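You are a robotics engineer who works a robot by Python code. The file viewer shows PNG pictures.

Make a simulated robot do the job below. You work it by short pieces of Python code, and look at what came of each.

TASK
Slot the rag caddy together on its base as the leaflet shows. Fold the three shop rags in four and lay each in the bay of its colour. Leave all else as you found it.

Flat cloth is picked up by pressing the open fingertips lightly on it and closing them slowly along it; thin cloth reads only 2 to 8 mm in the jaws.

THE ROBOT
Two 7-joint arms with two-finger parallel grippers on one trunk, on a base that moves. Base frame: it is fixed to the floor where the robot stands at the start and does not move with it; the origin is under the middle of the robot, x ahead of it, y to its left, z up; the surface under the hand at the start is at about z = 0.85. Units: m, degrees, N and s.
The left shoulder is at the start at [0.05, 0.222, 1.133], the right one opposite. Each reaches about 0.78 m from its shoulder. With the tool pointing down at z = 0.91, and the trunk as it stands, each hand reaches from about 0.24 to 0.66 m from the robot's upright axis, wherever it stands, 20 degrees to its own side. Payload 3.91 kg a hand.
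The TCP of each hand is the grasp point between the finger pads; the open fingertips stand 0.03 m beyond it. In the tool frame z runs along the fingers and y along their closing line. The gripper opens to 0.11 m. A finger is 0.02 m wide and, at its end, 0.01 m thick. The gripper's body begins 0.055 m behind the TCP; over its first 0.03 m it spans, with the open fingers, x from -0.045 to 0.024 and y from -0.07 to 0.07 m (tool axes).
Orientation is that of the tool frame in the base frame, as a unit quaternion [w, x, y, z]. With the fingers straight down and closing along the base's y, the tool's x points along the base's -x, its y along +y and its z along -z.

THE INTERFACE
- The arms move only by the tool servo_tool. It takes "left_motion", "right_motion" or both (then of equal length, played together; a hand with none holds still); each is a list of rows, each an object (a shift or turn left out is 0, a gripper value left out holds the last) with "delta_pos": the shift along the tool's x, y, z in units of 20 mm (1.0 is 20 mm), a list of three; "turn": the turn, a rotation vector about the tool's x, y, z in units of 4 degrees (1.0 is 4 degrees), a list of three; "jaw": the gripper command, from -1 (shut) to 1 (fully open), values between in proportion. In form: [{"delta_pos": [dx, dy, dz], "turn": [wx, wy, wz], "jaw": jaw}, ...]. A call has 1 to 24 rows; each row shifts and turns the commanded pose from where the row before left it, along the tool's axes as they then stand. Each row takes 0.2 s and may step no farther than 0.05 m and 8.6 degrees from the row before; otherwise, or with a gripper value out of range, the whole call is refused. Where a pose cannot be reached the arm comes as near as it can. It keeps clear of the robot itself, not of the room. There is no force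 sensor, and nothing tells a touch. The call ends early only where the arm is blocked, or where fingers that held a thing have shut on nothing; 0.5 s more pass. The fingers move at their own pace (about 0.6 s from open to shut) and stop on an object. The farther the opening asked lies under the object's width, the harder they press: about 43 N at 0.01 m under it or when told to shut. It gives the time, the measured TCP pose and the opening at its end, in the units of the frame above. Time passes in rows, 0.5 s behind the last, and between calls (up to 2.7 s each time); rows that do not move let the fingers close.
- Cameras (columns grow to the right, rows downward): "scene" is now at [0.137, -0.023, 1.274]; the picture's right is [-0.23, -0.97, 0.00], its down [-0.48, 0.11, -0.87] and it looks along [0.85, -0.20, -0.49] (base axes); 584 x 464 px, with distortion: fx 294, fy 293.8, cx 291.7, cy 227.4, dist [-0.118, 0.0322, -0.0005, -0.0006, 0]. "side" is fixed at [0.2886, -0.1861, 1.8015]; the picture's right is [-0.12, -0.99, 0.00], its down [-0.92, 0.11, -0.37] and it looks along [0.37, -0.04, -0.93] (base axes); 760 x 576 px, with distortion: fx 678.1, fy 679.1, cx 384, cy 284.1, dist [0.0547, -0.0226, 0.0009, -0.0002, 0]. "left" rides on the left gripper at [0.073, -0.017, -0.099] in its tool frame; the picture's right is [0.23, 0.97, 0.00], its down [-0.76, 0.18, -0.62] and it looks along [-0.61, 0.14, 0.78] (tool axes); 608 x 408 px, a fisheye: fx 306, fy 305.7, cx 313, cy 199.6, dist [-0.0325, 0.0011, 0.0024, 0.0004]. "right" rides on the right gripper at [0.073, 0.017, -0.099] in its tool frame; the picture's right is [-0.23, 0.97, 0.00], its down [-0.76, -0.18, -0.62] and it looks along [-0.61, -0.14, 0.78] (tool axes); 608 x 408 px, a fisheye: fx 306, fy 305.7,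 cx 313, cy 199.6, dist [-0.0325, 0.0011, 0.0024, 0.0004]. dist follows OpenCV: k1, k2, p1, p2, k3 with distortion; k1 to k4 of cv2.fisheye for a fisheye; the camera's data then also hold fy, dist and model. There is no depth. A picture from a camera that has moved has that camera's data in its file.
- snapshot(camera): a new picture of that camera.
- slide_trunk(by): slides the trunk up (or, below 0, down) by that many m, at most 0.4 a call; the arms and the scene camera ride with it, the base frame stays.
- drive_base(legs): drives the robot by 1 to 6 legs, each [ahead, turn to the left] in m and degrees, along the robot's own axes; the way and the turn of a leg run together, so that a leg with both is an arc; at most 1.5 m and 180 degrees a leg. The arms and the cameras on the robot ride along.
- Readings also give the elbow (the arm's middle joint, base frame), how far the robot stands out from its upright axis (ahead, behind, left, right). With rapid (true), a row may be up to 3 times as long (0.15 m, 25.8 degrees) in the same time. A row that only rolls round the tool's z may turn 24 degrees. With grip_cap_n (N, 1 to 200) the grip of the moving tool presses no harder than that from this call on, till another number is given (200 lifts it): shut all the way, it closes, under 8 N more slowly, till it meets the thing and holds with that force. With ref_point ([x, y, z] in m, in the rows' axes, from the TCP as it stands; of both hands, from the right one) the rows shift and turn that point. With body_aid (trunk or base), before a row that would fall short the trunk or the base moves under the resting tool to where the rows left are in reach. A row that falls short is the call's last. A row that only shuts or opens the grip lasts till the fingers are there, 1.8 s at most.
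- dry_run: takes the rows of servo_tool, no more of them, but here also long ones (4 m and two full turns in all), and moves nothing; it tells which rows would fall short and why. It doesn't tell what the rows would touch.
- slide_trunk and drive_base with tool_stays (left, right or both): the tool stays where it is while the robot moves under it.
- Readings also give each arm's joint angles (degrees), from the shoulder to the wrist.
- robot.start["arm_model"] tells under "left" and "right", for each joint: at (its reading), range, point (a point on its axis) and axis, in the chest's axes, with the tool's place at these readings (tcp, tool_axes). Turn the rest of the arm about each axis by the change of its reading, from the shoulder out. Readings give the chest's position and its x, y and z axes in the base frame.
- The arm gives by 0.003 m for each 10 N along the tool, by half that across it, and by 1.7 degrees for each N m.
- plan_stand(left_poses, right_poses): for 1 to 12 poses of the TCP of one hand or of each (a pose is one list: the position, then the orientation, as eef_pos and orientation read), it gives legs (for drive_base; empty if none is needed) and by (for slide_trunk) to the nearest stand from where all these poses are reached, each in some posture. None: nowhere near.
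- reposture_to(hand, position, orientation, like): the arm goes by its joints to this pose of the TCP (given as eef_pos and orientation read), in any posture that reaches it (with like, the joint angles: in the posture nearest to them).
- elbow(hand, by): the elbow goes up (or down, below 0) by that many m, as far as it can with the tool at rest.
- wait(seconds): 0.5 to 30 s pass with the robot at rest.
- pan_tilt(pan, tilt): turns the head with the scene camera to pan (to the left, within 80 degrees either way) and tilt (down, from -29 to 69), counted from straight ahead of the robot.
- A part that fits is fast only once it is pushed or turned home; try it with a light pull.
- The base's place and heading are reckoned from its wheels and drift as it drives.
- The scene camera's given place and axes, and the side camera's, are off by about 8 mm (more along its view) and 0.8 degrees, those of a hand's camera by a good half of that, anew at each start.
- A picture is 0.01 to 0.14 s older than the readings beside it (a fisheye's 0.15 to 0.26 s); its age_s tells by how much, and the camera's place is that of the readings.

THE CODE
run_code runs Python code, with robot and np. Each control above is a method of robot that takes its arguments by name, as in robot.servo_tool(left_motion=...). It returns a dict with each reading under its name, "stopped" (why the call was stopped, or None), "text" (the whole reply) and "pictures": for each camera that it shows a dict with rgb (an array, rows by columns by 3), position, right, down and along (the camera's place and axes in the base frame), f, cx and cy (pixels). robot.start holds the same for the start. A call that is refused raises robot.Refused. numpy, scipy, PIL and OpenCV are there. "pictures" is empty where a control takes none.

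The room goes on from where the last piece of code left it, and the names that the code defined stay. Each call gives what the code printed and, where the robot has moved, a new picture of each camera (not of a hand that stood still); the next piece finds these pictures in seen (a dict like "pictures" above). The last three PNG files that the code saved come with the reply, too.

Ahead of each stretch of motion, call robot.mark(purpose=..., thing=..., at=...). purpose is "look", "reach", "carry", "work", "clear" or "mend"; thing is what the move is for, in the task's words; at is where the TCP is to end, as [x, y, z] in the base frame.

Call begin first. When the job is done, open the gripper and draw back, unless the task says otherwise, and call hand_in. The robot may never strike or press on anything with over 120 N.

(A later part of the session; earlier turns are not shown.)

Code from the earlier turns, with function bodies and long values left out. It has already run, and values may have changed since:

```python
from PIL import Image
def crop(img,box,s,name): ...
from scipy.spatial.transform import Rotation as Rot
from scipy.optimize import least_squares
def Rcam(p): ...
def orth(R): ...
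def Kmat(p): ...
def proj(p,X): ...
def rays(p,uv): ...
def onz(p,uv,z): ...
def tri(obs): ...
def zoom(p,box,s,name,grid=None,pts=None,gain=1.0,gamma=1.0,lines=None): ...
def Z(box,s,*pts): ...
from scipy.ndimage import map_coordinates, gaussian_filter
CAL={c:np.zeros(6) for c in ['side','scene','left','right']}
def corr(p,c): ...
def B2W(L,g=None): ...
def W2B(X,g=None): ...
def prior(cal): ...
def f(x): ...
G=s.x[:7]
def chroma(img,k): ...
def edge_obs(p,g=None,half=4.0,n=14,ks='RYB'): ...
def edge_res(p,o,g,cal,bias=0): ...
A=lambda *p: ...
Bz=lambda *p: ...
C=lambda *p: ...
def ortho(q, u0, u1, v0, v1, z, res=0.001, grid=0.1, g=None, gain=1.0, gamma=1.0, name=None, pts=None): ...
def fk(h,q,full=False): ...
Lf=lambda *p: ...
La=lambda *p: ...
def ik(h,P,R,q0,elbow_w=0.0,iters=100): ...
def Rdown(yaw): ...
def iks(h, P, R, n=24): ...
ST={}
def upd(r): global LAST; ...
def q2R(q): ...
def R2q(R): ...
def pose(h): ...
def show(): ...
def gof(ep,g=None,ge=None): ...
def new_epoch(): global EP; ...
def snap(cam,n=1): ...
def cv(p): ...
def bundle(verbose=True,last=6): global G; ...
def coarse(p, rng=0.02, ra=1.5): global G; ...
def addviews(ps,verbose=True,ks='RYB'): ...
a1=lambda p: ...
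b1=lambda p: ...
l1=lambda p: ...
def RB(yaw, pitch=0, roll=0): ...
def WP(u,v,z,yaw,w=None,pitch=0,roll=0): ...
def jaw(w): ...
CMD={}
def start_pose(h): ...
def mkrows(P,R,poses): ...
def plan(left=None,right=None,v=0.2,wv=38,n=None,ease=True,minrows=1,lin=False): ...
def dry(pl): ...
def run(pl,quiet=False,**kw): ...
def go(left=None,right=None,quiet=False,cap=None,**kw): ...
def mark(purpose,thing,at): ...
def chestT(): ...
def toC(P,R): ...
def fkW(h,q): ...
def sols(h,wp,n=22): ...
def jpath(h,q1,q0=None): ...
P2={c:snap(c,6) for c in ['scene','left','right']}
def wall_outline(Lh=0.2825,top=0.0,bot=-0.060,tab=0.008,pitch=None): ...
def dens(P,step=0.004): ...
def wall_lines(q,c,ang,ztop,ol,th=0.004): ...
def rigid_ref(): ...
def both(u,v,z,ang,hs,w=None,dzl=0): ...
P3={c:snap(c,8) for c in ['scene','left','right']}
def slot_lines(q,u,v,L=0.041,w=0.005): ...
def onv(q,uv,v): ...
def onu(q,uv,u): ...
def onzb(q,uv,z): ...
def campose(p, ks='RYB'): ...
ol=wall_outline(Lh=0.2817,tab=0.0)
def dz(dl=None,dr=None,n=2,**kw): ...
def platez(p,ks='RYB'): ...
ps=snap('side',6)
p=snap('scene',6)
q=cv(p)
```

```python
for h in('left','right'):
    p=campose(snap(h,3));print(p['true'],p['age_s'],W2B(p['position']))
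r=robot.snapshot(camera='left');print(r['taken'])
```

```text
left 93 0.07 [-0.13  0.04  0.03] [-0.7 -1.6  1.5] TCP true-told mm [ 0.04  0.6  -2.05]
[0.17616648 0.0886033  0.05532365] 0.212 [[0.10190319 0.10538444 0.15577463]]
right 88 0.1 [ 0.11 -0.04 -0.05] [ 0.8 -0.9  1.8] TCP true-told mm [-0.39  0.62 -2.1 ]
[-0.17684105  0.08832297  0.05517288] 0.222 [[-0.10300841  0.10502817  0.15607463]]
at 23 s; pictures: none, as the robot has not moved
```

```python
KEEP=True;CMD.clear()
for h in('left','right'): CMD[h]=pose(h)
def hold(pl,n=1,w=None):
    for h in pl: pl[h]=pl[h]+[(pl[h][-1][0],pl[h][-1][1],w.get(h) if isinstance(w,dict) else w)]*n
    return pl
def go(left=None,right=None,quiet=False,cap=None,still=1,**kw):
    r=run(hold(plan(left,right,**kw),still),quiet,**({'grip_cap_n':cap} if cap else {}))
    if not quiet: print('  chest tilt',ST['chest axes'][0][2],ST['chest axes'][1][2])
    return r
def cz(h,z,du=0,dv=0,w=None):
    P,R=start_pose(h);L=W2B(P)[0];return (B2W([L[0]+du,L[1]+dv,z])[0],R,w)
mark('work','long wall into the far slots of the base',[0.176,0.088,0.055])
go([cz('left',0.068),cz('left',0.0555)],[cz('right',0.068),cz('right',0.0555)],v=[0.03,0.02],lin=True);
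for h in('left','right'): print(campose(snap(h,3))['true'])
go([cz('left',0.046)],[cz('right',0.046)],v=0.015);
for h in('left','right'): print(campose(snap(h,3))['true'])
```

```text
left B [0.1761 0.088  0.0562] err mm [0.  0.  0.7] rot(tool) [-0.09 -0.07  0.  ] w 0.0039 q [89, 49, -94, 114, -92, 86, -24] t 24.6
right B [-0.1764  0.0877  0.0556] err mm [0.  0.  0.1] rot(tool) [0. 0. 0.] w 0.0039 q [92, 45, -97, 110, -91, 84, -27] t 24.6
  chest tilt 0.0 0.0001
left 102 0.07 [-0.04  0.05  0.01] [-0.6 -0.3  0.3] TCP true-told mm [ 0.13  0.52 -0.34]
[0.17626102 0.08852095 0.05583271]
right 104 0.1 [0.01 0.06 0.02] [ 0.7  0.7 -0.8] TCP true-told mm [-0.22  0.85  0.99]
[-0.176671    0.08855409  0.05656682]
left B [0.1761 0.0876 0.0554] err mm [-0.  -0.4  9.4] rot(tool) [ 0.32 -0.05 -0.  ] w 0.0039 q [90, 49, -95, 113, -93, 85, -24] t 25.7
right B [-0.1765  0.0873  0.0547] err mm [-0.  -0.4  8.7] rot(tool) [-0.41 -0.01  0.  ] w 0.0039 q [92, 45, -98, 110, -91, 83, -27] t 25.7
  chest tilt 0.0026 0.0001
left 102 0.08 [-0.04  0.01 -0.04] [-0.6 -0.8  0.8] TCP true-told mm [ 0.06  0.59 -1.06]
[0.17614864 0.08817818 0.05431935]
right 103 0.08 [0.04 0.1  0.05] [ 0.4 -0.2  0.3] TCP true-told mm [-0.08  0.62 -0.38]
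[-0.17656094  0.08791593  0.05429107]
at 26 s; pictures: scene, side
```

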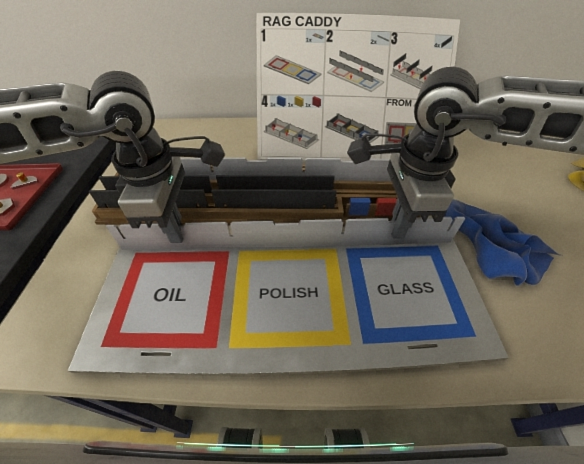

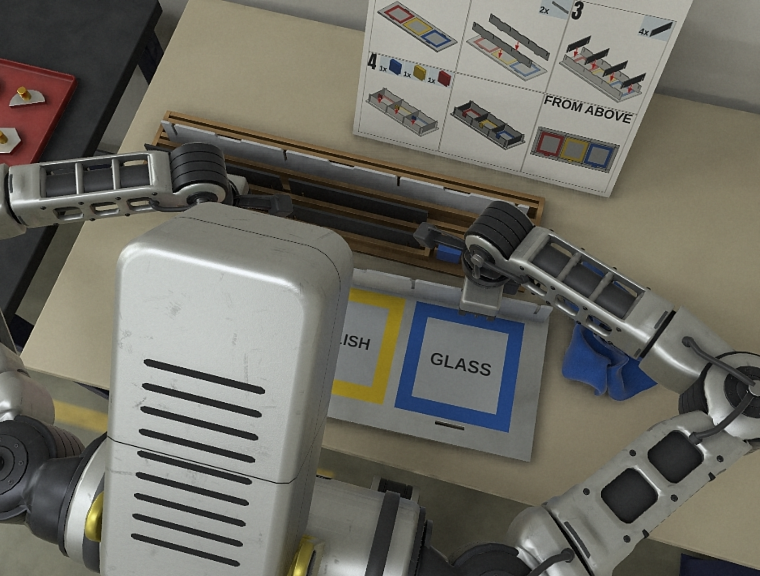

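```python
go([cz('left',0.0551)],[cz('right',0.0546)],v=0.02,still=2);
for h in('left','right'): print(campose(snap(h,3))['true'])
```

```text
left B [0.1761 0.088  0.0554] err mm [0.  0.  0.3] rot(tool) [-0.09 -0.07  0.  ] w 0.0039 q [90, 49, -95, 114, -92, 86, -24] t 26.8
right B [-0.1764  0.0877  0.0548] err mm [0.  0.  0.2] rot(tool) [0. 0. 0.] w 0.0039 q [93, 45, -98, 110, -90, 83, -27] t 26.8
  chest tilt -0.0002 0.0
left 102 0.07 [-0.05  0.   -0.01] [-0.6 -0.8  0.8] TCP true-told mm [ 0.09  0.54 -1.11]
[0.17621692 0.08854488 0.05426265]
right 103 0.07 [0.04 0.09 0.08] [ 0.5 -0.1  0.3] TCP true-told mm [-0.19  0.67 -0.31]
[-0.17663829  0.08837898  0.05446075]
at 27 s; pictures: scene, side
```

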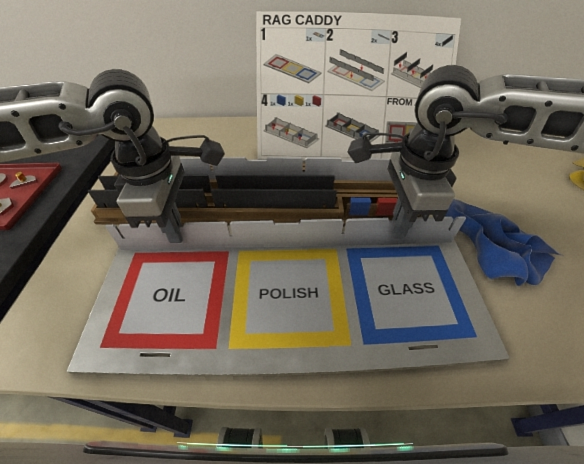

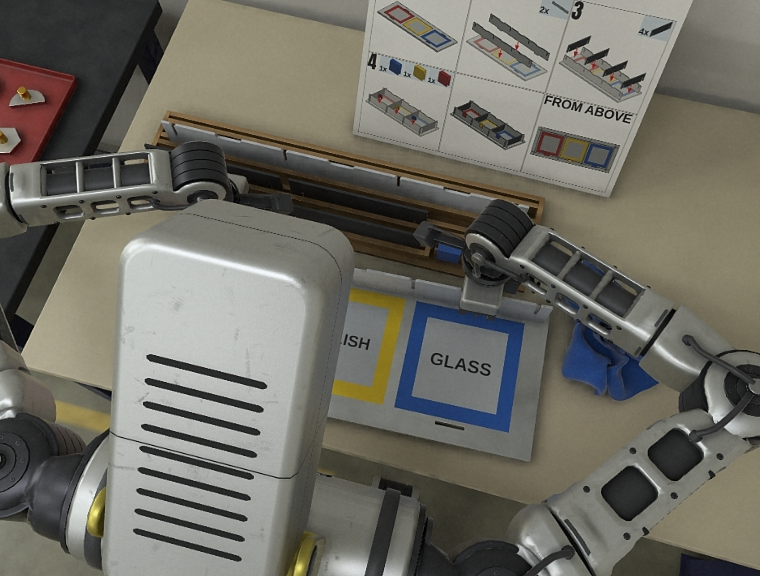

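```python
go([cz('left',0.0565)],[cz('right',0.0559)],v=0.02,still=3);
for h in('left','right'): print(campose(snap(h,3))['true'])
```

```text
left B [0.1761 0.0879 0.0563] err mm [-0.  -0.1 -0.2] rot(tool) [-0.19 -0.13  0.  ] w 0.0039 q [90, 49, -95, 114, -92, 86, -24] t 27.7
right B [-0.1764  0.0877  0.0557] err mm [ 0.   0.  -0.2] rot(tool) [0. 0. 0.] w 0.0039 q [93, 45, -98, 110, -90, 84, -27] t 27.7
  chest tilt -0.0002 0.0
left 102 0.08 [-0.05  0.01 -0.02] [-0.6 -0.7  0.9] TCP true-told mm [ 0.23  0.59 -1.1 ]
[0.17631886 0.08849554 0.05517778]
right 104 0.09 [0.05 0.1  0.05] [ 0.5 -0.2  0.3] TCP true-told mm [-0.12  0.71 -0.45]
[-0.17657161  0.08841685  0.05522177]
at 28 s; pictures: scene, side
```

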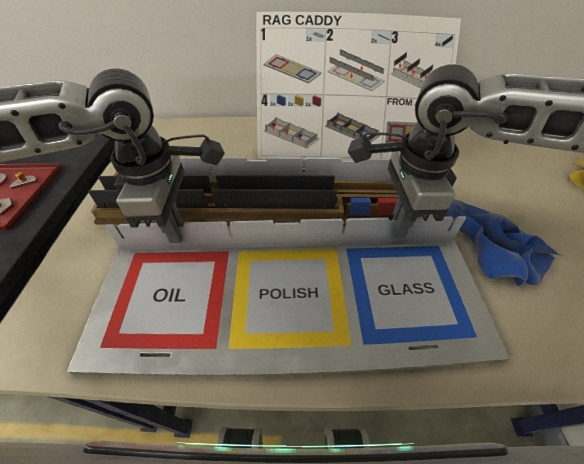

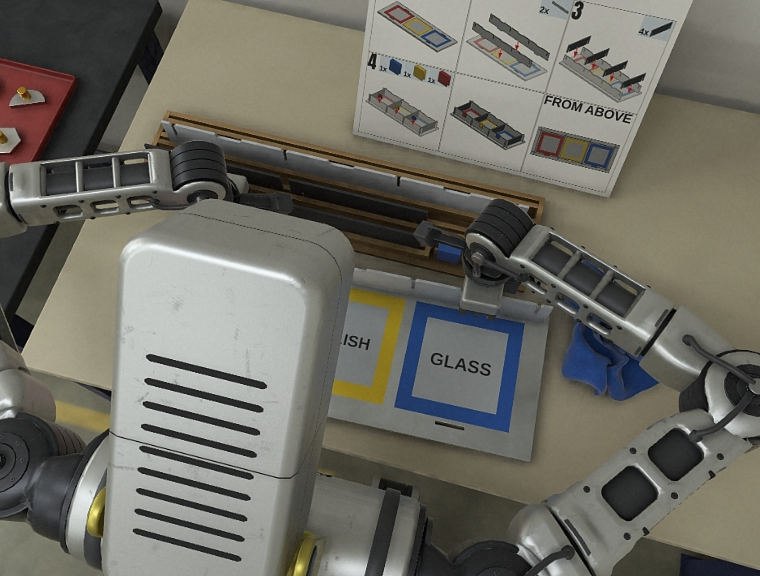

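```python
go([cz('left',0.068),cz('left',0.056),cz('left',0.0425)],[cz('right',0.068),cz('right',0.056),cz('right',0.042)],v=[0.04,0.03,0.02],lin=True,still=2);
for h in('left','right'): print(campose(snap(h,3))['true'])
p=campose(snap('scene',8));q=cv(p);Pseat=p
Image.fromarray(np.vstack([zoom(p,(100,215,220,258),11,None,grid=10,gamma=1.3,gain=1.7),zoom(p,(350,210,470,253),11,None,grid=10,gamma=1.3,gain=2)])).save('c.png')
```

```text
left B [0.176  0.0874 0.0554] err mm [-0.1 -0.6 12.9] rot(tool) [ 0.41  0.01 -0.  ] w 0.0039 q [89, 49, -94, 113, -93, 86, -24] t 29.8
right B [-0.1765  0.0871  0.0547] err mm [-0.  -0.6 12.7] rot(tool) [-0.67 -0.05  0.  ] w 0.0039 q [92, 45, -98, 110, -91, 83, -27] t 29.8
  chest tilt 0.0037 0.0002
left 102 0.07 [-0.04  0.01 -0.03] [-0.6 -0.7  0.8] TCP true-told mm [ 0.19  0.59 -1.  ]
[0.17621515 0.08798623 0.05437264]
right 103 0.07 [0.02 0.1  0.06] [ 0.5 -0.2  0.3] TCP true-told mm [-0.18  0.69 -0.35]
[-0.1766354   0.08776778  0.05432773]
scene 292 0.08 [ 0.02 -0.04 -0.02] [-0.  -0.1 -0.3]
at 30 s; pictures: scene, side, c.png
```

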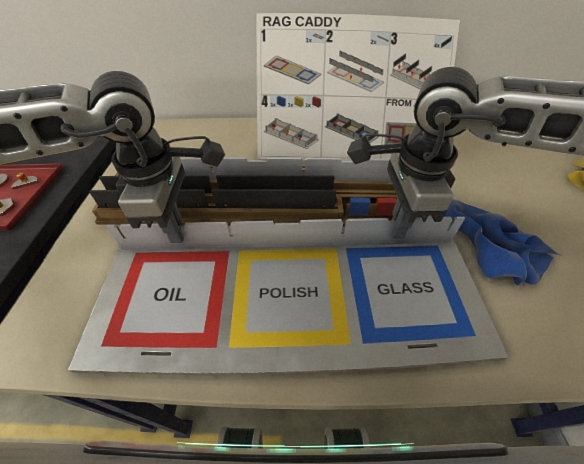

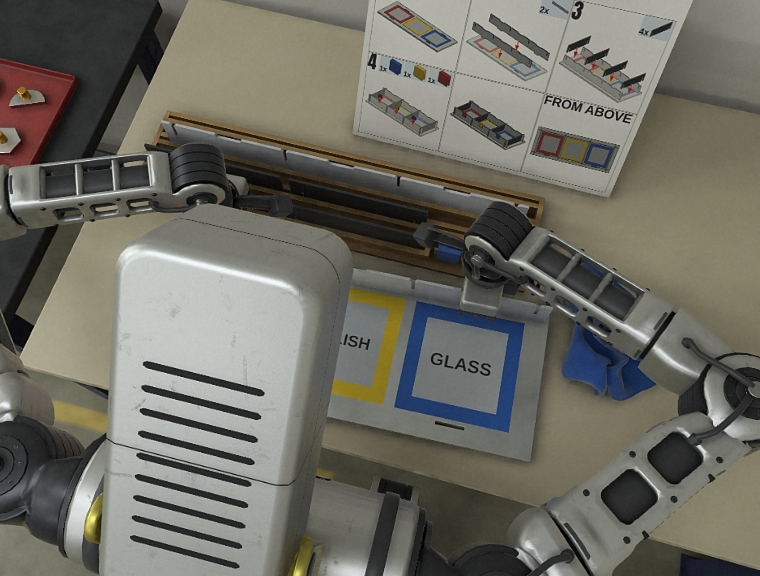

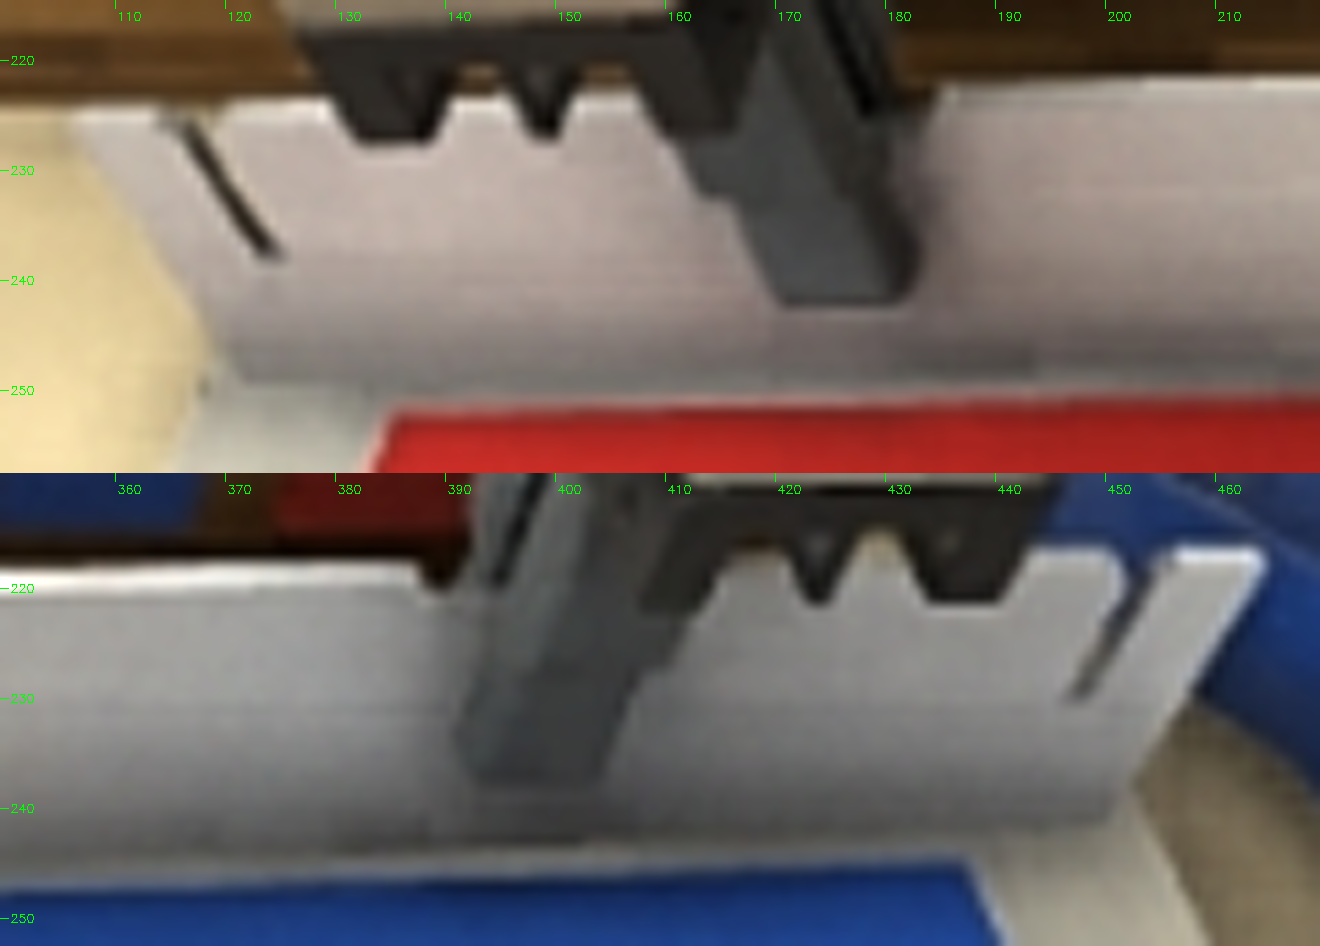

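```python
go([cz('left',0.0565)],[cz('right',0.0559)],v=0.025,still=3);
for h in('left','right'): print(campose(snap(h,3))['true'])
```

```text
left B [0.176  0.0879 0.0569] err mm [-0.1 -0.1  0.4] rot(tool) [-0.19 -0.13  0.  ] w 0.0039 q [90, 49, -94, 114, -92, 86, -24] t 31.3
right B [-0.1765  0.0877  0.056 ] err mm [-0.1  0.   0.1] rot(tool) [0. 0. 0.] w 0.0039 q [92, 45, -98, 110, -91, 84, -27] t 31.3
  chest tilt -0.0002 0.0
left 102 0.07 [-0.06 -0.01 -0.02] [-0.6 -0.9  0.9] TCP true-told mm [ 0.11  0.62 -1.13]
[0.17610621 0.08855892 0.05574665]
right 104 0.09 [0.06 0.11 0.06] [ 0.5 -0.2  0.3] TCP true-told mm [-0.14  0.72 -0.46]
[-0.17667846  0.08846253  0.0555146 ]
at 31 s; pictures: scene, side
```

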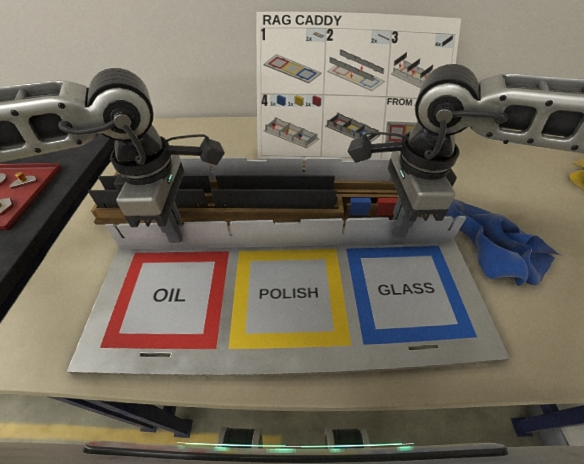

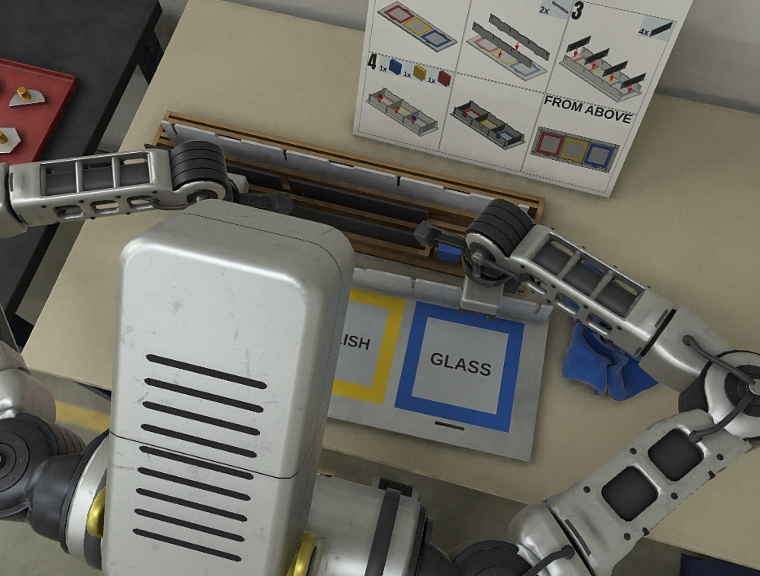

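```python
for P_ in(P2,P3):
    for h in('left','right'): P_[h]['sig']=(0.002,0.002)
P4={c:snap(c,6) for c in ['left','right']}
addviews(list(P4.values()))
def refine_line(p,pts,half=4,sign=0,ch=None,sm=0.6):
    # subpixel strongest edge along the normals of a polyline
    im=gaussian_filter(p['rgb'].astype(np.float32).mean(2) if ch is None else ch,sm);out=[]
    tg=np.gradient(pts,axis=0);tg/=np.linalg.norm(tg,axis=1)[:,None]
    for c,t in zip(pts,tg):
        n=np.array([-t[1],t[0]]);ss=np.linspace(-half,half,int(half*8)+1)
        pr=np.mean([map_coordinates(im,(c+ss[:,None]*n+t*o)[:,::-1].T,order=3,mode='nearest') for o in(-1,0,1)],0)
        g=np.gradient(pr);g=np.abs(g) if sign==0 else g*sign
        j=int(np.argmax(g));w=np.clip(g-0.6*g[j],0,None)*(np.abs(ss-ss[j])<1.5);out.append(c+n*(w@ss)/w.sum())
    return np.array(out)
ql,qr=cv(P2['left']),cv(P2['right'])
zl=lambda *p:Z((220,0),3.5,*p)
print('L near top',onzb(ql,zl((698,55),(585,401),(607,406),(699,150)),0.0675).round(4))
print('L far top',onzb(ql,zl((405,5),(431,5),(324,347),(349,350),(194,907),(215,909)),0.0675).round(4))
print('L near end',onzb(ql,zl((372,932),(394,935)),0.0675).round(4))
print('R near',onzb(qr,zl((0,355),(14,418),(35,412),(0,310),(224,937),(246,934)),0.0675).round(4))
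print('R far',onzb(qr,zl((166,5),(198,5),(263,360),(290,355),(402,911),(424,909)),0.0675).round(4))
```

```text
side [-0.38  0.29  0.12] [ 0.  -1.6  2.4] sd [0.13 0.09 0.08] [1.5 2.2 1.7] bias 0.01
scene [-0.32 -0.29 -0.08] [  0.8  12.9 -11.9] sd [0.07 0.08 0.07] [0.7 1.2 1.2] bias -0.04
left [-0.74 -0.53  0.43] [ 2.3 -2.   5.9] sd [0.06 0.07 0.08] [0.5 1.  1.3] bias -0.03
right [-0.33  0.51 -0.26] [ 2.8 -1.8  1.1] sd [0.06 0.07 0.07] [0.5 1.1 1.3] bias -0.13
G [ 0.57885 -0.16158  0.86302 -0.33649  0.17571  0.07978  0.05941] -19.28 sd mm z,pitch [1.67 0.26] xy yaw [0.43 0.43 1.44]
left 1 102 0.07 [-0.02 -0.01 -0.02] [-0.  -0.2  0.3]
right 1 104 0.08 [0.02 0.05 0.02] [ 0.1 -0.1  0.1]
L near top [[0.152  0.2499 0.0675]
 [0.2079 0.2515 0.0675]
 [0.2079 0.2479 0.0675]
 [0.1656 0.246  0.0675]]
L far top [[0.1557 0.29   0.0675]
 [0.155  0.2867 0.0675]
 [0.2074 0.2915 0.0675]
 [0.2072 0.2878 0.0675]
 [0.3342 0.2975 0.0675]
 [0.334  0.2929 0.0675]]
L near end [[0.3355 0.258  0.0675]
 [0.3358 0.253  0.0675]]
R near [[-0.0894  0.2363  0.0675]
 [-0.1     0.2344  0.0675]
 [-0.1001  0.2381  0.0675]
 [-0.0826  0.2391  0.0675]
 [-0.2269  0.2276  0.0675]
 [-0.227   0.2328  0.0675]]
R far [[-0.0468  0.2766  0.0675]
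 [-0.0482  0.2807  0.0675]
 [-0.1021  0.2745  0.0675]
 [-0.1024  0.2785  0.0675]
 [-0.2278  0.2681  0.0675]
 [-0.2285  0.2729  0.0675]]
at 31 s; pictures: none, as the robot has not moved
```

```python
mark('clear','long wall of the rag caddy',[0.176,0.088,0.115])
pl=hold(plan([cz('left',0.0532)],[cz('right',0.0528)],v=0.03),1)
pl=hold(pl,1,0.028);run(pl)
gl=np.array([0.2293,0.2508]);gr=np.array([-0.1223,0.2356])
mark('reach','second long wall of the rag caddy',[*gl,0.062])
l0=W2B(start_pose('left')[0])[0];r0=W2B(start_pose('right')[0])[0]
pl=plan([cz('left',0.10),WP(l0[0]+0.008,l0[1]+0.025,0.122,89.7),WP(gl[0]-0.008,gl[1]-0.025,0.125,87.8),WP(*gl,0.103,87.5),WP(*gl,0.062,87.5)],
        [cz('right',0.10),WP(r0[0]+0.008,r0[1]+0.025,0.122,-90.3),WP(gr[0]-0.008,gr[1]-0.025,0.125,-92.2),WP(*gr,0.103,-92.5),WP(*gr,0.062,-92.5)],v=[0.12,0.14,0.2,0.1,0.08])
for a in pl['left']: print(W2B(a[0])[0].round(3),end=' ')
pl=hold(hold(pl,1),1,0.0)
r=dry(pl)
if 'short' not in r['text']: run(pl)
```

```text
left B [0.1762 0.0881 0.0533] err mm [-0.1 -0.1  0.1] rot(tool) [-0.05  0.67 -0.  ] w 0.0279 q [89, 50, -94, 114, -92, 85, -24] t 32.8
right B [-0.1751  0.0879  0.053 ] err mm [1.2 0.  0.2] rot(tool) [0. 0. 0.] w 0.0279 q [92, 44, -98, 110, -91, 84, -26] t 32.8
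[0.176 0.088 0.067] [0.176 0.088 0.089] [0.178 0.093 0.11 ] [0.186 0.118 0.122] [0.198 0.155 0.124] [0.212 0.197 0.125] [0.222 0.227 0.125] [0.227 0.245 0.115] [0.229 0.251 0.1  ] [0.229 0.251 0.085] [0.229 0.251 0.069] [0.229 0.251 0.062] 14 rows; every row is in reach
left B [0.2292 0.2505 0.0611] err mm [-0.1 -0.3 -0.9] rot(tool) [ 0.09  0.48 -0.02] w 0.0039 q [90, 35, -93, 66, -89, 87, -60] t 36.1
right B [-0.1212  0.2357  0.0623] err mm [1.1 0.1 0.3] rot(tool) [-0.13  0.19 -0.02] w 0.0039 q [91, 18, -96, 62, -86, 86, -45] t 36.1
at 36 s; pictures: scene, right, left, side
```

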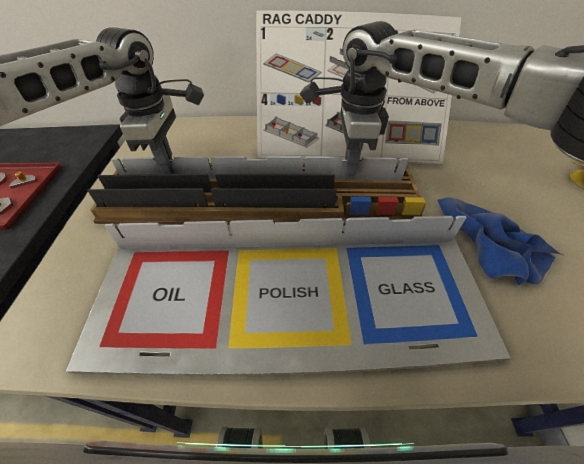

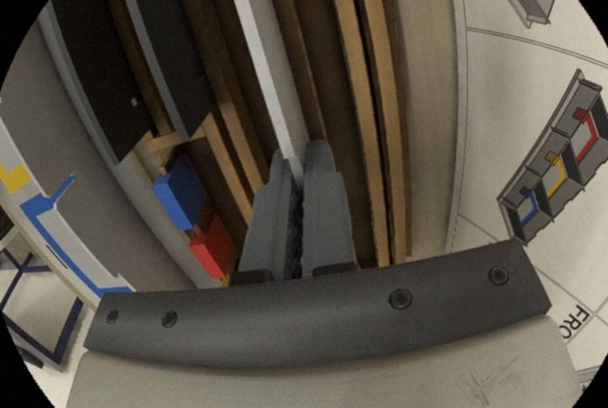

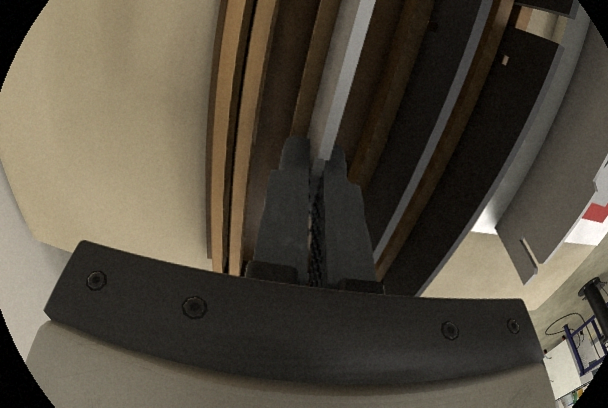

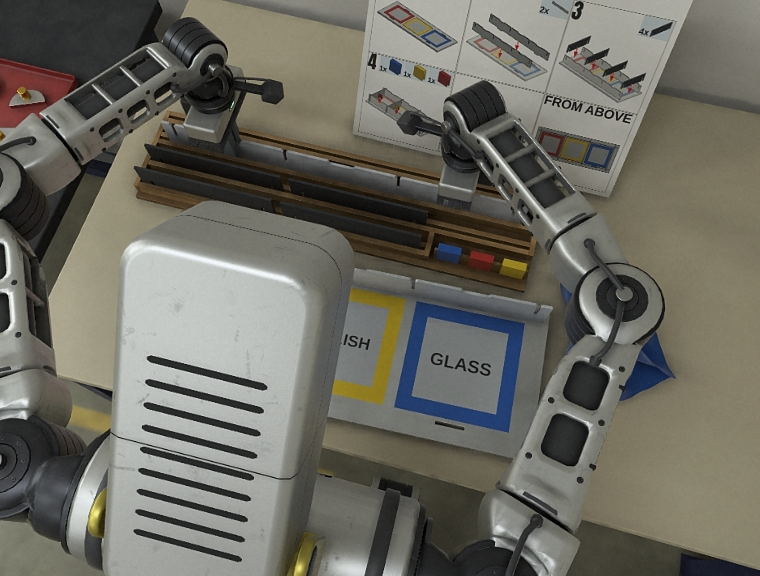

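```python
def resync(hs=('left','right')):
    for h in hs: CMD[h]=pose(h)
def rigid(u,v,z,ang):
    a,b=W2B(start_pose('left')[0])[0],W2B(start_pose('right')[0])[0];c=(a+b)/2;an=np.degrees(np.arctan2((a-b)[1],(a-b)[0]))
    Rz=Rot.from_euler('z',an-ang,degrees=True).as_matrix();C0=B2W(c)[0];C1=B2W([u,v,z])[0]
    return [(C1+Rz@(start_pose(h)[0]-C0),Rz@start_pose(h)[1],None) for h in('left','right')]
resync()
c0,an,hs=rigid_ref();print(c0,an,hs)
W=[rigid(c0[0],c0[1],0.125,an),rigid(c0[0]-0.001,c0[1]-0.012,0.152,an),rigid(0.03,0.13,0.155,1.5),rigid(0.012,0.06,0.155,0.7)]
pl=plan([w[0] for w in W],[w[1] for w in W],v=[0.1,0.12,0.18,0.18])
r=dry(pl)
mark('carry','second long wall of the rag caddy',[0.176,-0.088,0.078])
if 'short' not in r['text']:
    run(pl)
    r=upd(robot.drive_base(legs=[[-0.055,0]]));new_epoch();resync();show()
    P5={c:snap(c,6) for c in ['scene','left','right']}
```

```text
[0.05402517 0.24309131 0.06168123] 2.4215833689327093 0.17538022978659823
11 rows; every row is in reach
left B [0.188  0.0625 0.155 ] err mm [0.6 0.3 0.6] rot(tool) [-0.17  0.03  0.07] w 0.0039 q [101, 54, -88, 118, -79, 96, -23] t 38.8
right B [-0.1628  0.0579  0.1558] err mm [0.5 0.  0.2] rot(tool) [-0.   -0.    0.07] w 0.0039 q [103, 45, -90, 115, -78, 94, -21] t 38.8
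t 40.0 stopped None base [0.2302, -0.029, -21.4] chest [0.227, -0.0322, 1.1323]
  left B [0.1901 0.0076 0.1551] z 1.0181 ypr [89.17  0.29  0.21] w 0.0039 q [101.1, 53.5, -87.7, 118.1, -78.5, 96.4, -23.5] elb [ 0.45 -0.12  0.31]
  right B [-0.1608  0.0031  0.1557] z 1.0187 ypr [-9.083e+01  1.600e-01  3.000e-02] w 0.0039 q [103.2, 45.0, -90.3, 115.0, -77.7, 93.9, -20.7] elb [-0.42 -0.12  0.32]
at 40 s; pictures: scene, right, left, side
```

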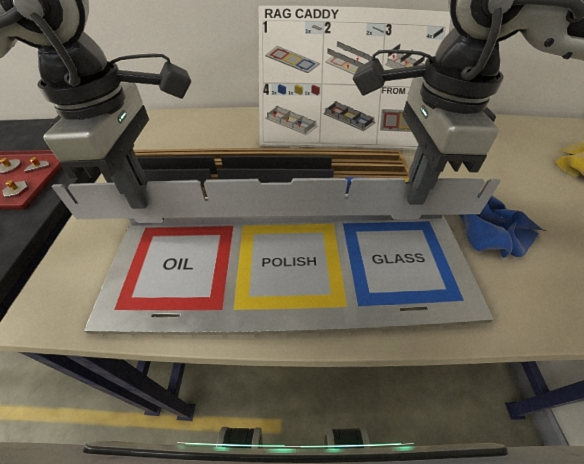

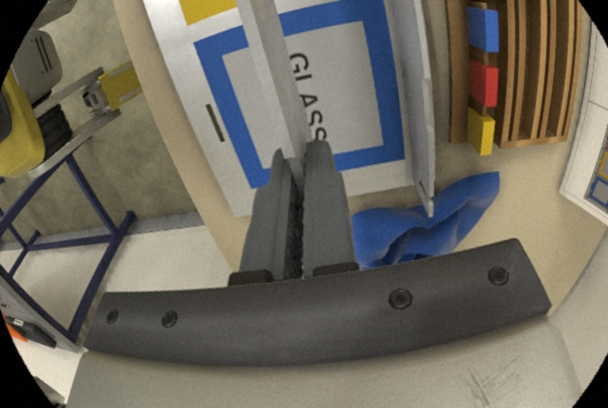

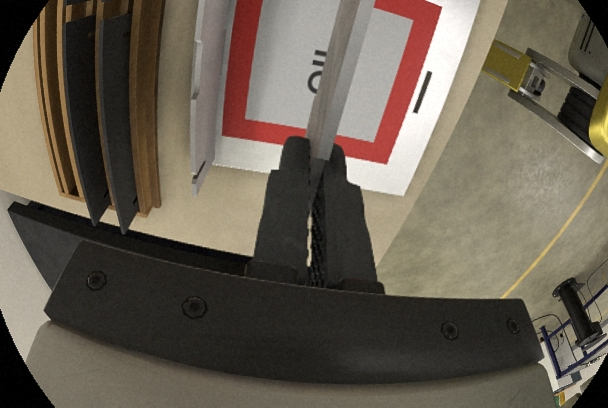

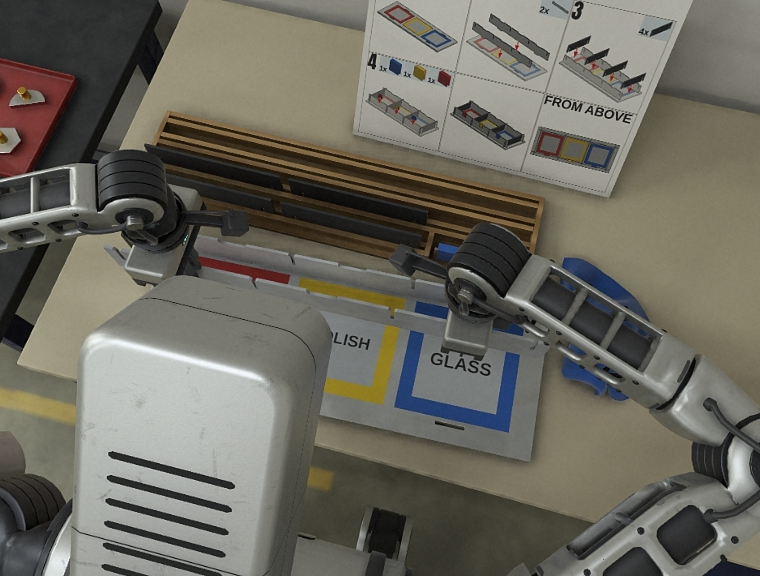

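```python
for h in('left','right'): P5[h]['sig']=(0.002,0.0012)
coarse(P5['scene'],0.006,0.5)
addviews(list(P5.values()))
c0,an,hs=rigid_ref();print(c0,an,hs)
W=[rigid(0.004,-0.06,0.125,0.2),rigid(-0.0003,-0.0879,0.073,0)]
pl=hold(plan([w[0] for w in W],[w[1] for w in W],v=[0.14,0.08]),2)
r=dry(pl)
if 'short' not in r['text']:
    run(pl)
    P6={c:snap(c,6) for c in ['scene','left','right']}
    addviews(list(P6.values()));show()
    ims=[]
    for h,u in(('left',G[4]),('right',-G[4])):
        q=cv(P6[h]);ims.append(zoom(P6[h],(270,50,350,160),8,None,grid=10,gamma=0.8))
    Image.fromarray(np.hstack(ims)).save('a.png')
    q=cv(P6['scene']);c0,an,hs=rigid_ref();ol=wall_outline(Lh=0.2815,tab=0.009)
    Ls=wall_lines(q,c0[:2],an,c0[2]+0.0055,ol)[:1]
    Image.fromarray(np.vstack([zoom(P6['scene'],(50,260,230,330),8,None,grid=10,gamma=0.8,lines=Ls),zoom(P6['scene'],(350,255,530,325),8,None,grid=10,gamma=0.8,lines=Ls)])).save('c.png')
```

```text
coarse [0. 0. 0.]
side [-0.38  0.29  0.12] [ 0.  -1.5  2.5] sd [0.13 0.09 0.08] [1.5 2.2 1.7] bias 0.01
scene [-0.32 -0.3  -0.07] [  0.8  13.  -12. ] sd [0.07 0.08 0.07] [0.7 1.2 1.2] bias -0.04
left [-0.74 -0.52  0.43] [ 2.3 -2.2  6. ] sd [0.05 0.07 0.07] [0.4 1.  1.3] bias -0.02
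right [-0.33  0.53 -0.26] [ 2.8 -1.9  1.1] sd [0.06 0.07 0.07] [0.5 1.  1.3] bias -0.13
G [ 0.57832 -0.16123  0.86296 -0.33682  0.1757   0.07978  0.05941] -19.298 sd mm z,pitch [1.65 0.25] xy yaw [0.79 0.79 1.83]
scene 2 296 0.07 [-0.   -0.01  0.02] [-0.1  0.1 -0.6]
left 2 75 0.07 [ 0.    0.01 -0.  ] [-0.4 -0.6  0.6]
right 2 80 0.07 [-0.    0.03  0.02] [ 0.3 -0.3  0.4]
[0.01446899 0.00598497 0.15543821] 0.7171032290071759 0.175446644311027
10 rows; every row is in reach
left B [ 0.1749 -0.0875  0.0725] err mm [-0.2  0.4 -0.2] rot(tool) [-0.07  0.09 -0.02] w 0.0039 q [93, 58, -94, 141, -91, 87, -5] t 42.2
right B [-0.1759 -0.0882  0.0727] err mm [-0.2 -0.3 -0.6] rot(tool) [ 0.03  0.16 -0.02] w 0.0039 q [94, 55, -96, 138, -90, 86, -9] t 42.2
side [-0.38  0.29  0.12] [ 0.  -1.6  2.5] sd [0.12 0.09 0.08] [1.5 2.2 1.6] bias -0.0
scene [-0.33 -0.3  -0.07] [  0.8  13.  -11.9] sd [0.06 0.07 0.06] [0.6 1.2 1.2] bias -0.05
left [-0.74 -0.52  0.41] [ 2.4 -2.1  6. ] sd [0.05 0.06 0.07] [0.4 1.  1.3] bias -0.04
right [-0.32  0.52 -0.25] [ 2.8 -1.9  1.1] sd [0.05 0.06 0.07] [0.4 1.  1.3] bias -0.14
G [ 0.57859 -0.16168  0.86279 -0.33714  0.17574  0.07981  0.0594 ] -19.317 sd mm z,pitch [1.63 0.24] xy yaw [0.44 0.44 1.52]
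scene 2 135 0.13 [0.   0.   0.03] [ 0.1 -0.1 -0.2]
left 2 74 0.09 [-0.02  0.03 -0.06] [ 0.1  0.3 -0.2]
right 2 83 0.06 [ 0.02 -0.    0.04] [-0.   0.1 -0.2]
t 42.2 stopped None base [0.2299, -0.0289, -21.4] chest [0.2271, -0.0322, 1.1321]
  left B [ 0.1752 -0.088   0.0727] z 0.9355 ypr [89.94  0.36  0.31] w 0.0039 q [92.6, 57.7, -94.5, 140.6, -90.7, 87.1, -5.3] elb [ 0.46 -0.13  0.28]
  right B [-0.1756 -0.0886  0.0729] z 0.9357 ypr [-9.006e+01  3.200e-01  5.000e-02] w 0.0039 q [93.8, 55.3, -95.7, 138.1, -90.4, 86.4, -9.2] elb [-0.46 -0.15  0.28]
at 42 s; pictures: scene, right, left, side, a.png, c.png
```

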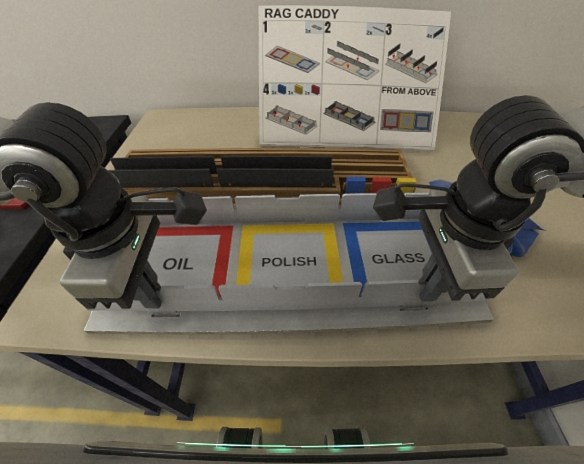

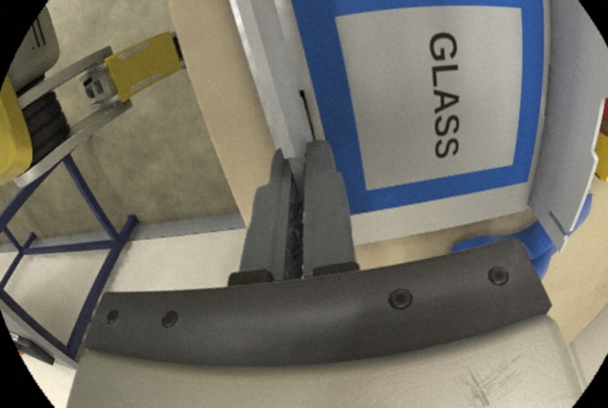

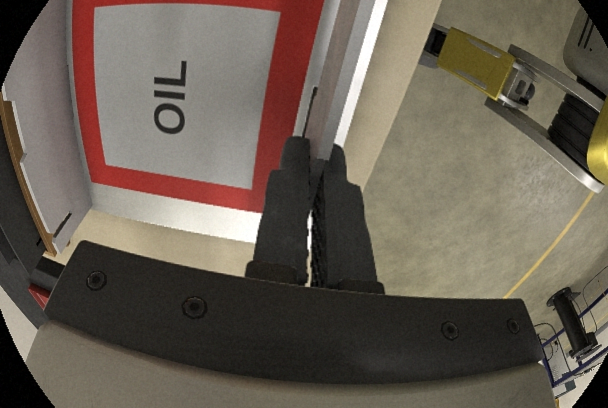

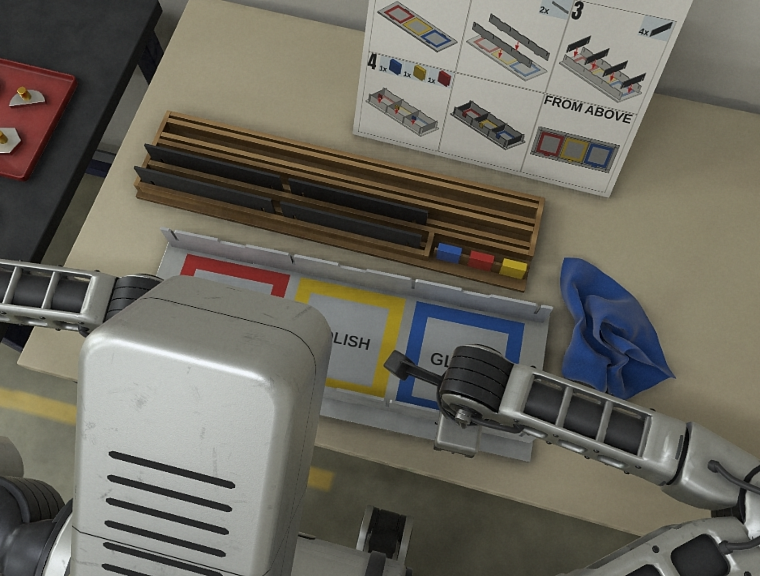

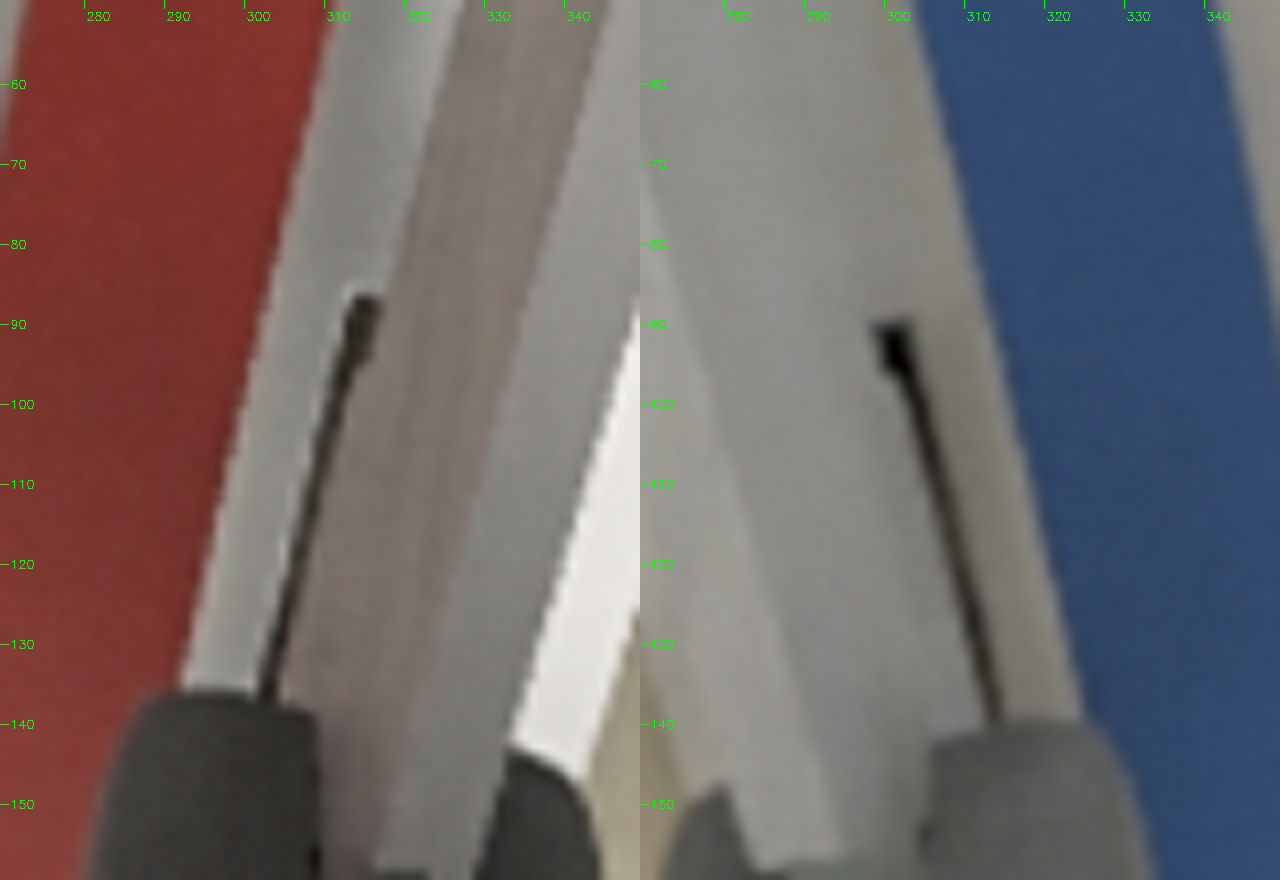

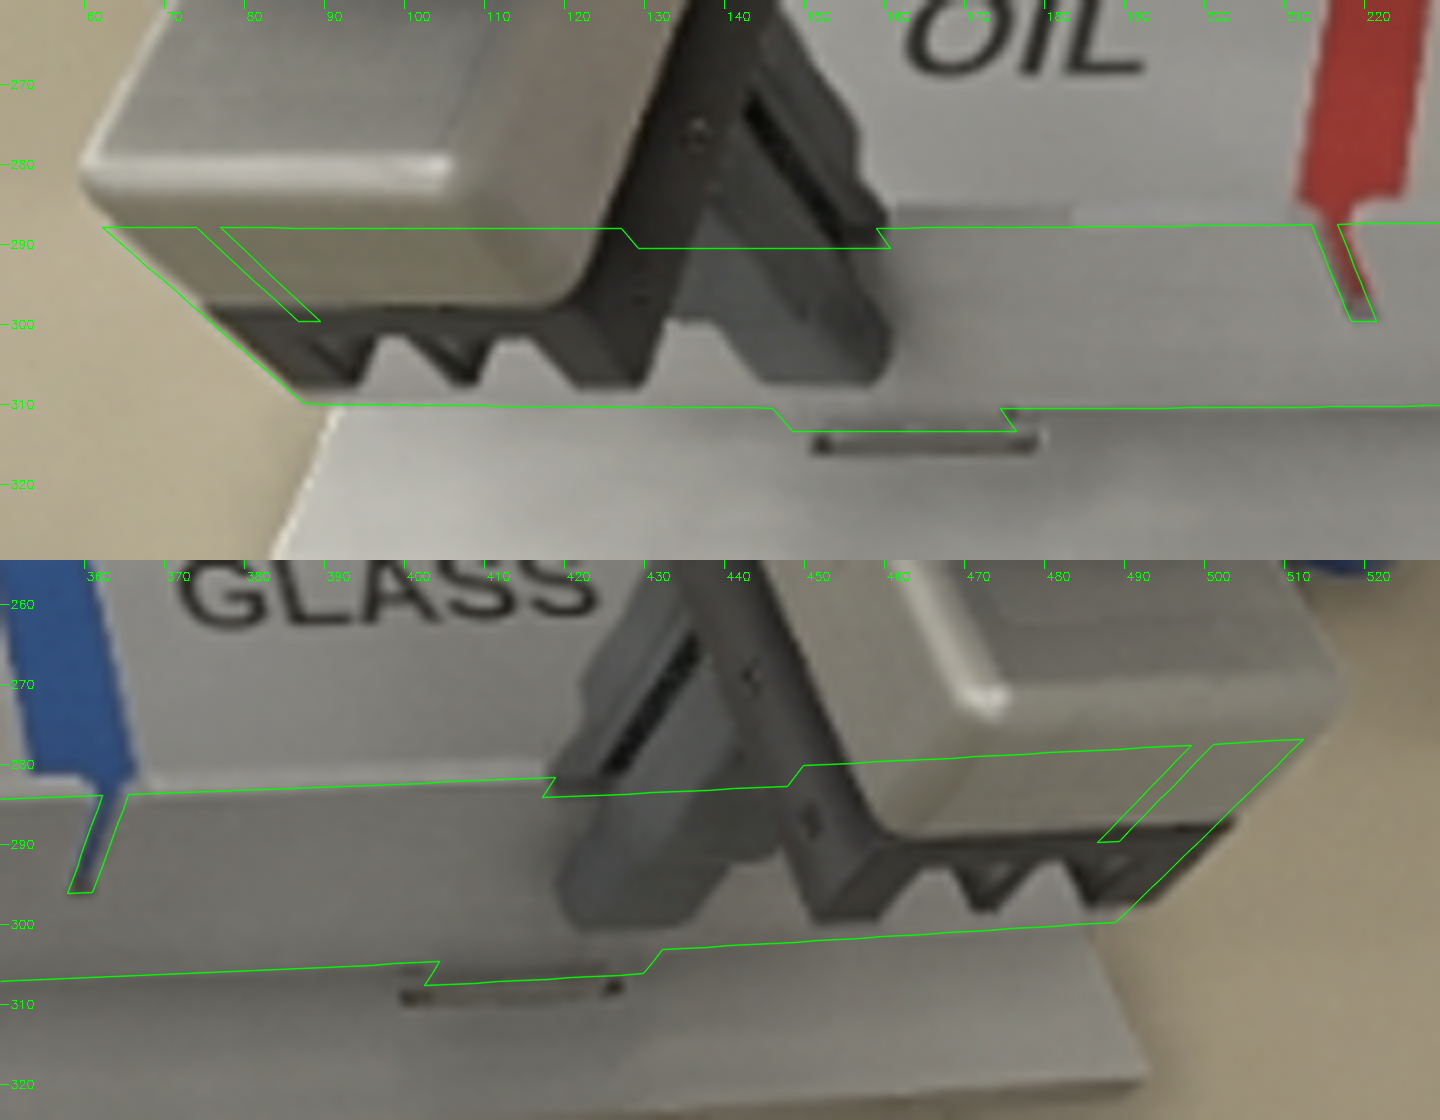

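```python
mark('work','second long wall into the near slots of the base',[0.176,-0.088,0.055])
dv_l=0.0003;dv_r=0.0003
go([cz('left',0.0585,0.0001,dv_l)],[cz('right',0.0585,0.0001,dv_r)],v=0.025,still=1)
e=[W2B(pose(h)[0])[0][2]-0.0585 for h in('left','right')];print(e)
if max(e)<0.0015:
    go([cz('left',0.0495)],[cz('right',0.0495)],v=0.025,still=1)
    for h in('left','right'): print(campose(snap(h,3))['true'])
    p=campose(snap('scene',6));q=cv(p);ol=wall_outline(Lh=0.2815,tab=0.0);Ls=wall_lines(q,[0,-0.0879],0,0.060,ol)[:1]
    Image.fromarray(np.vstack([zoom(p,(60,265,240,335),8,None,grid=10,gamma=0.8,lines=Ls),zoom(p,(340,260,520,330),8,None,grid=10,gamma=0.8,lines=Ls)])).save('c.png')
```

```text
left B [ 0.1751 -0.0877  0.0584] err mm [-0.4  0.4 -0.1] rot(tool) [-0.1  -0.07  0.14] w 0.0039 q [90, 58, -96, 140, -94, 86, -5] t 44.2
right B [-0.1758 -0.0883  0.0582] err mm [-0.5 -0.4 -0.3] rot(tool) [-0.04  0.25 -0.02] w 0.0039 q [93, 55, -98, 138, -93, 84, -9] t 44.2
  chest tilt -0.0002 0.0
[np.float64(-8.592007196207146e-05), np.float64(-0.00028592007196204944)]
left B [ 0.1757 -0.088   0.0544] err mm [0.1 0.1 4.9] rot(tool) [0.18 0.13 0.15] w 0.0039 q [90, 58, -96, 140, -95, 85, -5] t 44.9
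right B [-0.1753 -0.0885  0.0553] err mm [ 0.1 -0.6  5.8] rot(tool) [-0.16  0.03 -0.02] w 0.0039 q [92, 55, -99, 138, -94, 84, -9] t 44.9
  chest tilt 0.0014 -0.0003
left 83 0.09 [0.03 0.1  0.07] [-0.5 -0.4  0. ] TCP true-told mm [-0.25  0.37 -0.33]
[ 0.17542583 -0.08757906  0.05408551]
right 84 0.1 [-0.16 -0.06  0.06] [ 0.4 -0.2  0.4] TCP true-told mm [-0.4   0.17 -0.26]
[-0.17565974 -0.08832161  0.05505114]
scene 132 0.2 [0.09 0.05 0.03] [-0.3  0.7 -0.4]
at 45 s; pictures: scene, right, left, side, c.png
```

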